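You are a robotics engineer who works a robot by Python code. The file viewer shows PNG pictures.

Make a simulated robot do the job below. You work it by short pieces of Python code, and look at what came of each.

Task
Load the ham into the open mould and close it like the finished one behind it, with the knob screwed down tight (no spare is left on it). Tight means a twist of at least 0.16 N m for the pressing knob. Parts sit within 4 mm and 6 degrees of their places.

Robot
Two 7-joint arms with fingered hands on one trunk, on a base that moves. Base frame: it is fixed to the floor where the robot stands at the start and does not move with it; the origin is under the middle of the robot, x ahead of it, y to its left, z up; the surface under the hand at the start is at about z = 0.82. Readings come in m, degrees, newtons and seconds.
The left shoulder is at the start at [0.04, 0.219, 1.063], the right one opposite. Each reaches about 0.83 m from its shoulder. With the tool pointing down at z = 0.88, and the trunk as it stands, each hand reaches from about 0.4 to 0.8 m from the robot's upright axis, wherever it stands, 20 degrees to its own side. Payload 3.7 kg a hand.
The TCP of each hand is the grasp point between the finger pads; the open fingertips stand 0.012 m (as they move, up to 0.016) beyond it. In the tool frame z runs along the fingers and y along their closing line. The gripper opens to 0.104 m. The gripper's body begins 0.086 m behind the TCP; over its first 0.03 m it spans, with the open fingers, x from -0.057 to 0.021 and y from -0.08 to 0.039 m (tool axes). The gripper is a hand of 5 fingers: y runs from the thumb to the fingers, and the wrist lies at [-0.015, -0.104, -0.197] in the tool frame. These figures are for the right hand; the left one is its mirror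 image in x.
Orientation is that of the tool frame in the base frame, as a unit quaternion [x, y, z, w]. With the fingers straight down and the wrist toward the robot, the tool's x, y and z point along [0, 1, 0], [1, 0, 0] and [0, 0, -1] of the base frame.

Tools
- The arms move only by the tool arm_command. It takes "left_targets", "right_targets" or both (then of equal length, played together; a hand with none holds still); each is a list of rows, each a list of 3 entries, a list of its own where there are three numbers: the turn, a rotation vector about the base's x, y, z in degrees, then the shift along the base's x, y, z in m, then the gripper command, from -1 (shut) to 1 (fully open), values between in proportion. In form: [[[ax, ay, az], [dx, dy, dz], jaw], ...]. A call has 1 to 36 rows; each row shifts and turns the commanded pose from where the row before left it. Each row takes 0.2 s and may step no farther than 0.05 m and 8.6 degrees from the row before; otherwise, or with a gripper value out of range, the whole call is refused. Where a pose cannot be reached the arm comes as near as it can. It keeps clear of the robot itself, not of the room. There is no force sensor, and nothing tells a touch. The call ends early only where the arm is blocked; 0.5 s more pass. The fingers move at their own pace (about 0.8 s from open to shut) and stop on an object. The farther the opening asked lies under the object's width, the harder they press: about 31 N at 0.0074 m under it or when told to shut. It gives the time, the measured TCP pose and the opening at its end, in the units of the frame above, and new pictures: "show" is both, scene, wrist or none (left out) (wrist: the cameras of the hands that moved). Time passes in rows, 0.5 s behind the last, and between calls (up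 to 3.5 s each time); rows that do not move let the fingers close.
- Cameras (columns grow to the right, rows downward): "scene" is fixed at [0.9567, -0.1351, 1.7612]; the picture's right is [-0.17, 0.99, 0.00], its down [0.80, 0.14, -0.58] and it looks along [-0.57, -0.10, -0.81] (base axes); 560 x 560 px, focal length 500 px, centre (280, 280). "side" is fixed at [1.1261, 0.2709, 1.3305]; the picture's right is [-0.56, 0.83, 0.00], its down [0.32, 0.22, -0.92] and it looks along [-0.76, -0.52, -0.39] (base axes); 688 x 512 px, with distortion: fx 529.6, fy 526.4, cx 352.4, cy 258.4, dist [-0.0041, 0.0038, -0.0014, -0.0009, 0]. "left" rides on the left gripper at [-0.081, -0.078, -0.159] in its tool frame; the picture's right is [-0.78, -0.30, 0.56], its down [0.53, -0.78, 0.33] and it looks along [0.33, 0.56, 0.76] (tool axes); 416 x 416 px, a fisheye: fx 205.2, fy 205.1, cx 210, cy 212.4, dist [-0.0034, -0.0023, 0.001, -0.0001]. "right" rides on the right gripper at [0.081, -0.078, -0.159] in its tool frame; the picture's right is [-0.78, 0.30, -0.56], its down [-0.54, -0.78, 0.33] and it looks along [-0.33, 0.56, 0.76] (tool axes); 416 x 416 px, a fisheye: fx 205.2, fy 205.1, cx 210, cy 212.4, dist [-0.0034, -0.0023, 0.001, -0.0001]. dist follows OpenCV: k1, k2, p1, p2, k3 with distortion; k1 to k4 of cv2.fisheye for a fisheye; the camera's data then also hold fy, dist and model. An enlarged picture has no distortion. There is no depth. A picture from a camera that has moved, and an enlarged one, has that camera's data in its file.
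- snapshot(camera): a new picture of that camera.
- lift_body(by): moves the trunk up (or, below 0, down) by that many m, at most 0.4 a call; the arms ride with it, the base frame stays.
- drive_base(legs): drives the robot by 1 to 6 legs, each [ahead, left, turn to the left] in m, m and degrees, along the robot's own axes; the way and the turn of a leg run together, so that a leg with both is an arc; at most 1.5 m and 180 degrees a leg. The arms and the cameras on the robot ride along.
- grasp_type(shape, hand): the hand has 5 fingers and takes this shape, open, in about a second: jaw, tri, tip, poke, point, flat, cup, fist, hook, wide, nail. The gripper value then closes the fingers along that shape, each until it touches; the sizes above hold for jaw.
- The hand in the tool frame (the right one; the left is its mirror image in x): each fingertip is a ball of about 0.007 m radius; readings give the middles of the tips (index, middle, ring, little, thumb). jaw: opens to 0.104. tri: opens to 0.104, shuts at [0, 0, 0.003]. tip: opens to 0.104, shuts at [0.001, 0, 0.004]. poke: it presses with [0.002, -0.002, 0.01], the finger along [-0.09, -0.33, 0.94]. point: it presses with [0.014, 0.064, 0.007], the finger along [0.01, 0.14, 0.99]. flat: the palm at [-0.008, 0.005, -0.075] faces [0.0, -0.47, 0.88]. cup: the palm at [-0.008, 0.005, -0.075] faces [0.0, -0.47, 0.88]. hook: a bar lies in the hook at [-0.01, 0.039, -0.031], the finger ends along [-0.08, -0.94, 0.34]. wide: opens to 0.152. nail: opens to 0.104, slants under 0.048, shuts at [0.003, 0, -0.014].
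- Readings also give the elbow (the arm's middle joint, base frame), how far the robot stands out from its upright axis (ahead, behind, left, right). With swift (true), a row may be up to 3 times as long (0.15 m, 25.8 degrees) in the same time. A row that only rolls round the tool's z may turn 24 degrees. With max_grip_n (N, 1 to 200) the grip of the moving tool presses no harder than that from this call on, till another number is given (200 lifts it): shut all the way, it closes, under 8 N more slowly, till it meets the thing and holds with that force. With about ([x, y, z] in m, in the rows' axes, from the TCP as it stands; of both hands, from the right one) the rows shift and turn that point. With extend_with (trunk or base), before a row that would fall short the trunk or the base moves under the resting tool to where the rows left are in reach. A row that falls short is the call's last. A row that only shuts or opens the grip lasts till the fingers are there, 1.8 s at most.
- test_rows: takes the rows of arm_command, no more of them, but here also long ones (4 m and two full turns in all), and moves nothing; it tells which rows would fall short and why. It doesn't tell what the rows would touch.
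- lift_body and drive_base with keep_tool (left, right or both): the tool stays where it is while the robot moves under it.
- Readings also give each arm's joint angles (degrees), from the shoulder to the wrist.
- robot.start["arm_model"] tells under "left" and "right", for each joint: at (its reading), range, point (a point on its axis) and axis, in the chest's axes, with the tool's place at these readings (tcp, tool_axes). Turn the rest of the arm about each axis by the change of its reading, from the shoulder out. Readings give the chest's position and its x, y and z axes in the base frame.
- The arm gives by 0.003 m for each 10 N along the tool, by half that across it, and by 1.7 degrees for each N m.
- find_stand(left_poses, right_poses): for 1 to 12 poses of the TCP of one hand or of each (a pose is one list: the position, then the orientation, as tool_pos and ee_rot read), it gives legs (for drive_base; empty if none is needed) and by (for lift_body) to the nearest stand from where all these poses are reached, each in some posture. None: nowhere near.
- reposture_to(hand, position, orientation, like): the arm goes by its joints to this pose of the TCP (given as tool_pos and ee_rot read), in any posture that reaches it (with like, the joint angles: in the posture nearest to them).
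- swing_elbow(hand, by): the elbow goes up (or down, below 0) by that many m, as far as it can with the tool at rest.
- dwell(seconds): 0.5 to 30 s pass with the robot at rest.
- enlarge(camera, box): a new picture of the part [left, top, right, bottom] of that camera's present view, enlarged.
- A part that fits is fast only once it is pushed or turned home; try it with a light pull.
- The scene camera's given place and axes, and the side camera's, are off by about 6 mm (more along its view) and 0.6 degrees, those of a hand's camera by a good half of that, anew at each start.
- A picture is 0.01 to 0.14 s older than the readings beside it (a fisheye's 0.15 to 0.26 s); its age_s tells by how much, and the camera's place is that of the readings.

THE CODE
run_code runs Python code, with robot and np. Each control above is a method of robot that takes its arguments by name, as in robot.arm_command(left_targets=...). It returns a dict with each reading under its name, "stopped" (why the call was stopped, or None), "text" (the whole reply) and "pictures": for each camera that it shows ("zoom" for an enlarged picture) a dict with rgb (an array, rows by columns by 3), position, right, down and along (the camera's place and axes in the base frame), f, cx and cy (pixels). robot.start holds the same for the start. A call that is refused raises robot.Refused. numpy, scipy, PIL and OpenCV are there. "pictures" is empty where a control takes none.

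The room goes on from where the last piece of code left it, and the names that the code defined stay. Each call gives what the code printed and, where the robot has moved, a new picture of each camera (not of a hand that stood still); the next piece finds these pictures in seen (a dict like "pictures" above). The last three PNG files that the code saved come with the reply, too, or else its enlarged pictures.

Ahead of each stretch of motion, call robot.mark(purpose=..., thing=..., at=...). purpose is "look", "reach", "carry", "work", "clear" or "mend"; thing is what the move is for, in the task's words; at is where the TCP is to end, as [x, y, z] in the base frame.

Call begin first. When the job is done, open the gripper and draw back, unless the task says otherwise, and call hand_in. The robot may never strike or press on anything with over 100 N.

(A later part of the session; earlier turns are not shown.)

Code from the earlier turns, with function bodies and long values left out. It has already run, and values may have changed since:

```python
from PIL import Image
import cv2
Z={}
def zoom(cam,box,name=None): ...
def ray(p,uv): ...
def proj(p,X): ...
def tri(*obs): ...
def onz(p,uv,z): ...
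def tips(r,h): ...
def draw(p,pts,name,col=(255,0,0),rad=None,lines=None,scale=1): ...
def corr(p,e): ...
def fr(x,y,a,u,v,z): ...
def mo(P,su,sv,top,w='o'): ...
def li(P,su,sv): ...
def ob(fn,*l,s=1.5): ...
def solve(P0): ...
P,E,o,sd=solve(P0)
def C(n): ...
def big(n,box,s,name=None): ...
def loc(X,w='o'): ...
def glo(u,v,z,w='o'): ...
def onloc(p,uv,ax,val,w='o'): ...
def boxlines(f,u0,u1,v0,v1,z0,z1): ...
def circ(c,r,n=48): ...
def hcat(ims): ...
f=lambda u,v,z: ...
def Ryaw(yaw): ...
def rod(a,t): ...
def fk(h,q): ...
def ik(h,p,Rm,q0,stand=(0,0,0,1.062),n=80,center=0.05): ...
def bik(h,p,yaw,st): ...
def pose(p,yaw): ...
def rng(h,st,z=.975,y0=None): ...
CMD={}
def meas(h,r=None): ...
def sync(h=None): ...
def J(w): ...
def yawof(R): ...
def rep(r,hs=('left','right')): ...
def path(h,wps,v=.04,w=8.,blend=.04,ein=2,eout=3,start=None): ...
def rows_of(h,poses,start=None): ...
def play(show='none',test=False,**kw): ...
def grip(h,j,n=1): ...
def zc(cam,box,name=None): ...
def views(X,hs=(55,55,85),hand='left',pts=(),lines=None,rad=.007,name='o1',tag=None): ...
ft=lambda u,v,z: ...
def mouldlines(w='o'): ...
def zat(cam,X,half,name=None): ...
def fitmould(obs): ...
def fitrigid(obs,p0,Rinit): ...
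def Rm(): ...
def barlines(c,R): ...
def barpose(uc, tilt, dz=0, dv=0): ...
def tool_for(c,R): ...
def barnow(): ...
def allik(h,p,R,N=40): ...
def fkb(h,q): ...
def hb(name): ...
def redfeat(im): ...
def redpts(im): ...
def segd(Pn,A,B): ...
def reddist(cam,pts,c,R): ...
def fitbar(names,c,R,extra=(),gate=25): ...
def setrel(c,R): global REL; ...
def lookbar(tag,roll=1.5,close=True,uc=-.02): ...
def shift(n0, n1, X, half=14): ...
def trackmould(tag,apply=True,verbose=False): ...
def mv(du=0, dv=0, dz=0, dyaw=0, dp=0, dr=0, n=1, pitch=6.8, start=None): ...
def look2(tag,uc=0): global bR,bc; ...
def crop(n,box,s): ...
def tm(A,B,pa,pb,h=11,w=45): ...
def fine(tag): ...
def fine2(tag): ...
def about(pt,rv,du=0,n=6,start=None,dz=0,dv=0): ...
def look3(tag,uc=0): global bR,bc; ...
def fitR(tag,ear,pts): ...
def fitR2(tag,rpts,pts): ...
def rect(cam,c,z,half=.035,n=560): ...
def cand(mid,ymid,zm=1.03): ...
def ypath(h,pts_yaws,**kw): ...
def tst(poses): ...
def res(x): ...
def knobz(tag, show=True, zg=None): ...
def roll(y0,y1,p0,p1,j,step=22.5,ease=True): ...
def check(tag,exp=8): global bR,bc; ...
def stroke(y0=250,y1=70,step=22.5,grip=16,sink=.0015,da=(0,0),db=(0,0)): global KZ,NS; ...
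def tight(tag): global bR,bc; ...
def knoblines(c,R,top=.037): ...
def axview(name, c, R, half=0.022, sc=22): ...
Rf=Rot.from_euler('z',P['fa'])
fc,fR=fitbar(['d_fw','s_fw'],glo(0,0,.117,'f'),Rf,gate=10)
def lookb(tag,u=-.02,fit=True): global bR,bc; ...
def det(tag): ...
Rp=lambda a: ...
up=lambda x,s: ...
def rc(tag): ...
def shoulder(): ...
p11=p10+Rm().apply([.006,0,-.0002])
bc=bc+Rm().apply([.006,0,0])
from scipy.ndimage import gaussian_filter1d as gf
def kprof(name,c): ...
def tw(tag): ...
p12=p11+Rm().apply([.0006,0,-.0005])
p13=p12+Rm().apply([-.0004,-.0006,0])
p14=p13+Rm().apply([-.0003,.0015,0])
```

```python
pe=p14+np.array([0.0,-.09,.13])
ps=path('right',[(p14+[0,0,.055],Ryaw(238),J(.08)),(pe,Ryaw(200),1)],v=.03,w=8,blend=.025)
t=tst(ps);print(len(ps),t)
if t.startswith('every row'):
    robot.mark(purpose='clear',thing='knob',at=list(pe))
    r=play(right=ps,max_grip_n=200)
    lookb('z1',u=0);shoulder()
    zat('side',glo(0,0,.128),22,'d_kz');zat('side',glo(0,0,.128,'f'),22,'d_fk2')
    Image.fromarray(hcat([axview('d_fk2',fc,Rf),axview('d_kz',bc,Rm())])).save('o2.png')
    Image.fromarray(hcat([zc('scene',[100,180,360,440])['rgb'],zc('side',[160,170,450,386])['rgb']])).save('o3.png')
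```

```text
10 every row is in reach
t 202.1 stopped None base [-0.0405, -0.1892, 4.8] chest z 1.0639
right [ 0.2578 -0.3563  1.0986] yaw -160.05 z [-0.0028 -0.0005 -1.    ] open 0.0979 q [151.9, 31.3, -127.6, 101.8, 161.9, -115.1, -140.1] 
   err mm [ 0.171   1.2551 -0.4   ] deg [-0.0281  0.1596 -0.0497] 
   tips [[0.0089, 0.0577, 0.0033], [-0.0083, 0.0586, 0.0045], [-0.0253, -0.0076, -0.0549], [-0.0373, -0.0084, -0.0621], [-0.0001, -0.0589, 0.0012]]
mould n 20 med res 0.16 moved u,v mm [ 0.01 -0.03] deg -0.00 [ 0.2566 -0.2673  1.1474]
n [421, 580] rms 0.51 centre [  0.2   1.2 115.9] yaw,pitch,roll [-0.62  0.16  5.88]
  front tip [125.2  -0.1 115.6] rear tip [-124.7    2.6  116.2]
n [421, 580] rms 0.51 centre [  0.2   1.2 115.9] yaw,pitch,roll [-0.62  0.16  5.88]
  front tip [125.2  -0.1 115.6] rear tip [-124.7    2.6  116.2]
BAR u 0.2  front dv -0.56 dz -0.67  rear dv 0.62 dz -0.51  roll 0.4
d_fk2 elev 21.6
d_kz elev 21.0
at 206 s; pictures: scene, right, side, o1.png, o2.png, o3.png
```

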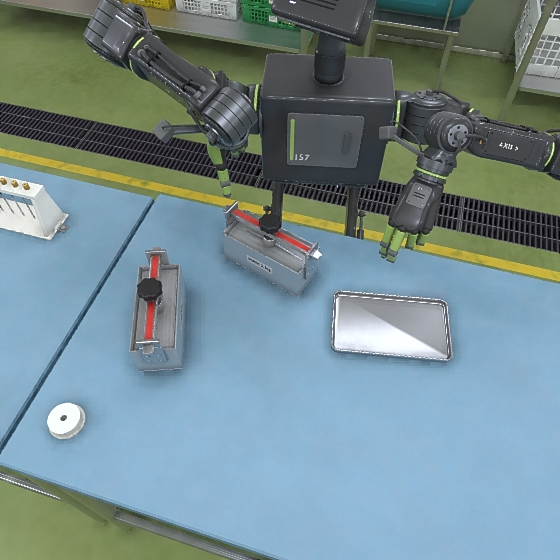

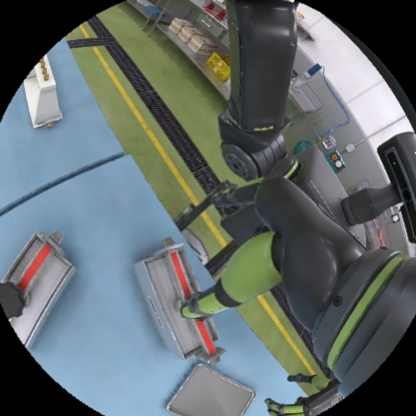

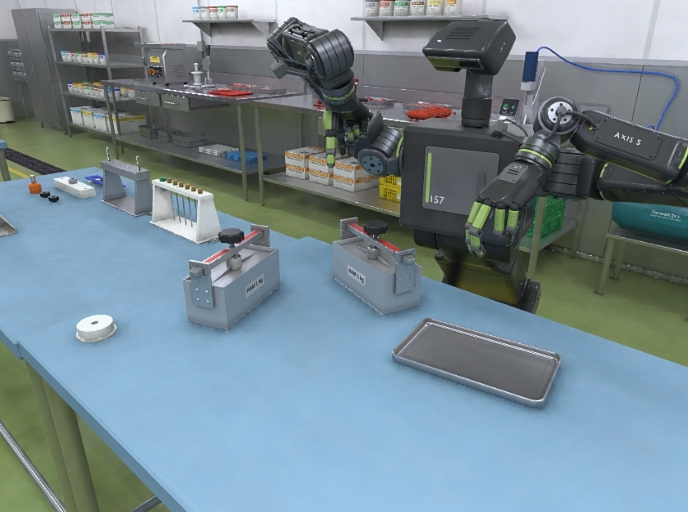

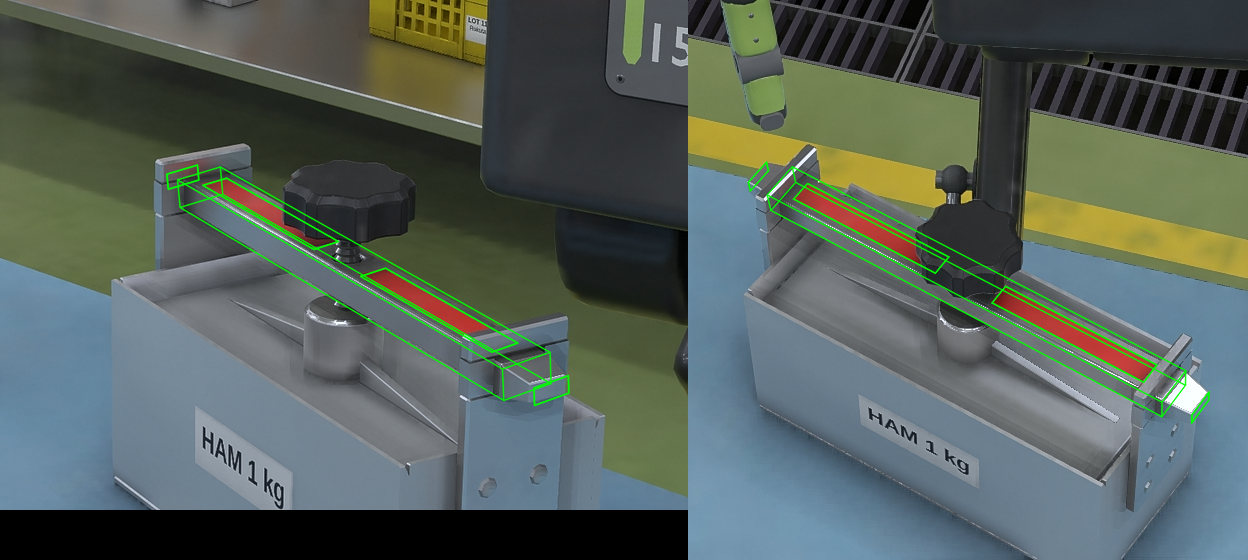

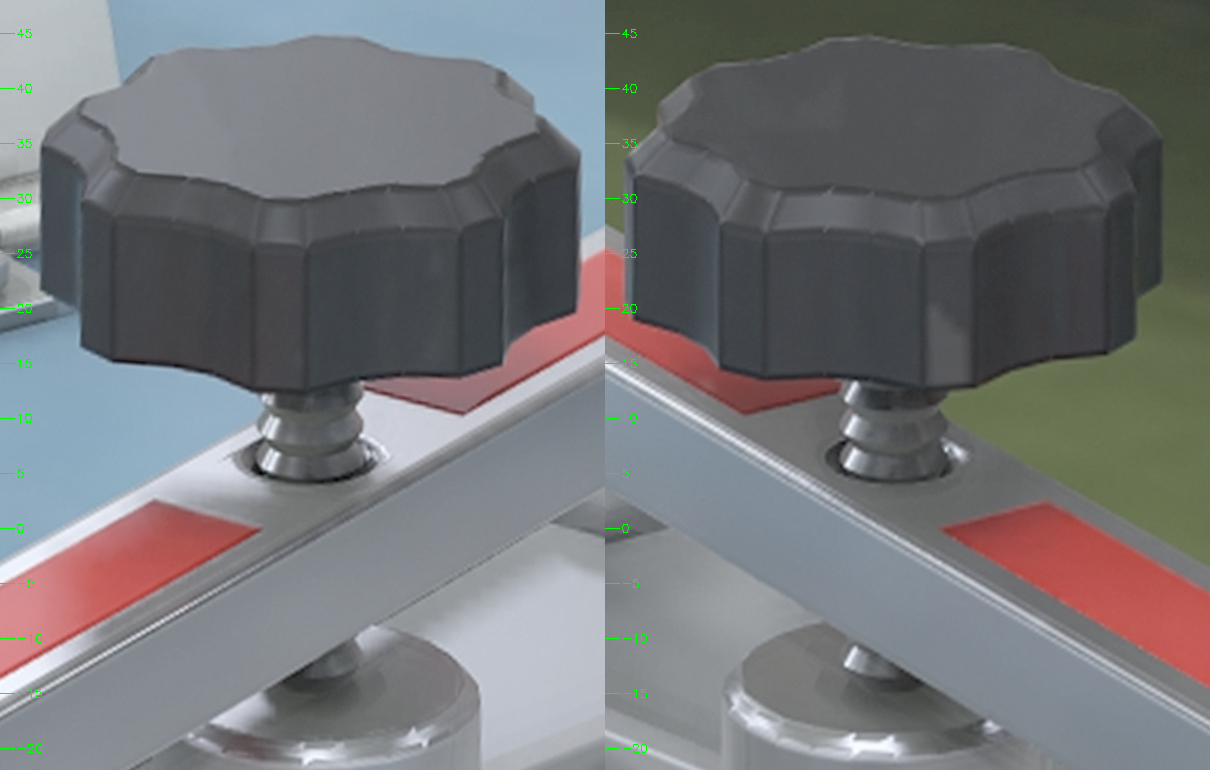

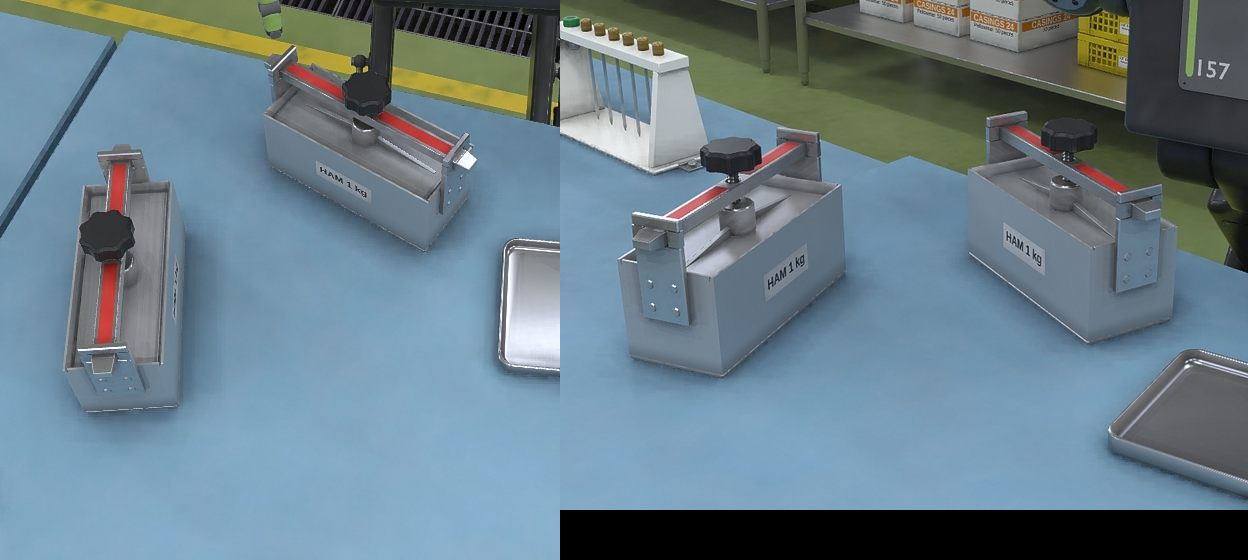

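```python
A=robot.start['pictures']['scene']['rgb'];B=robot.snapshot(camera='scene')['pictures']['scene']['rgb']
Image.fromarray(hcat([A,B,(A//2+B//2)])).save('o1.png')
for n in ('PO','P0','PM3'):
    x=globals()[n]
    if isinstance(x,dict) and 'ox' in x: print(n,'shift mm %.1f'%(1000*np.hypot(P['ox']-x['ox'],P['oy']-x['oy'])),'deg %.1f'%np.degrees(P['oa']-x['oa']))
```

```text
P0 shift mm 18.4 deg -1.3
PM3 shift mm 9.6 deg -2.2
at 208 s; pictures: o1.png
```

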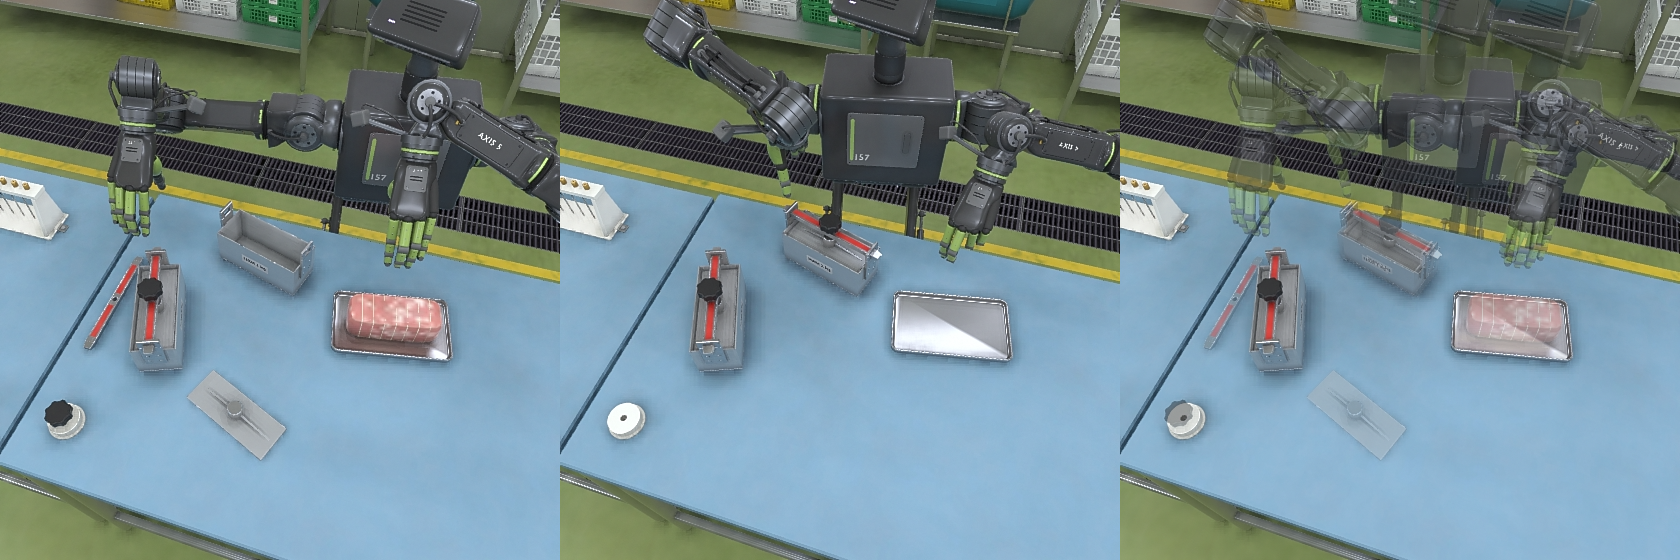

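Request:
hand_in()

```text
Handed in.
```

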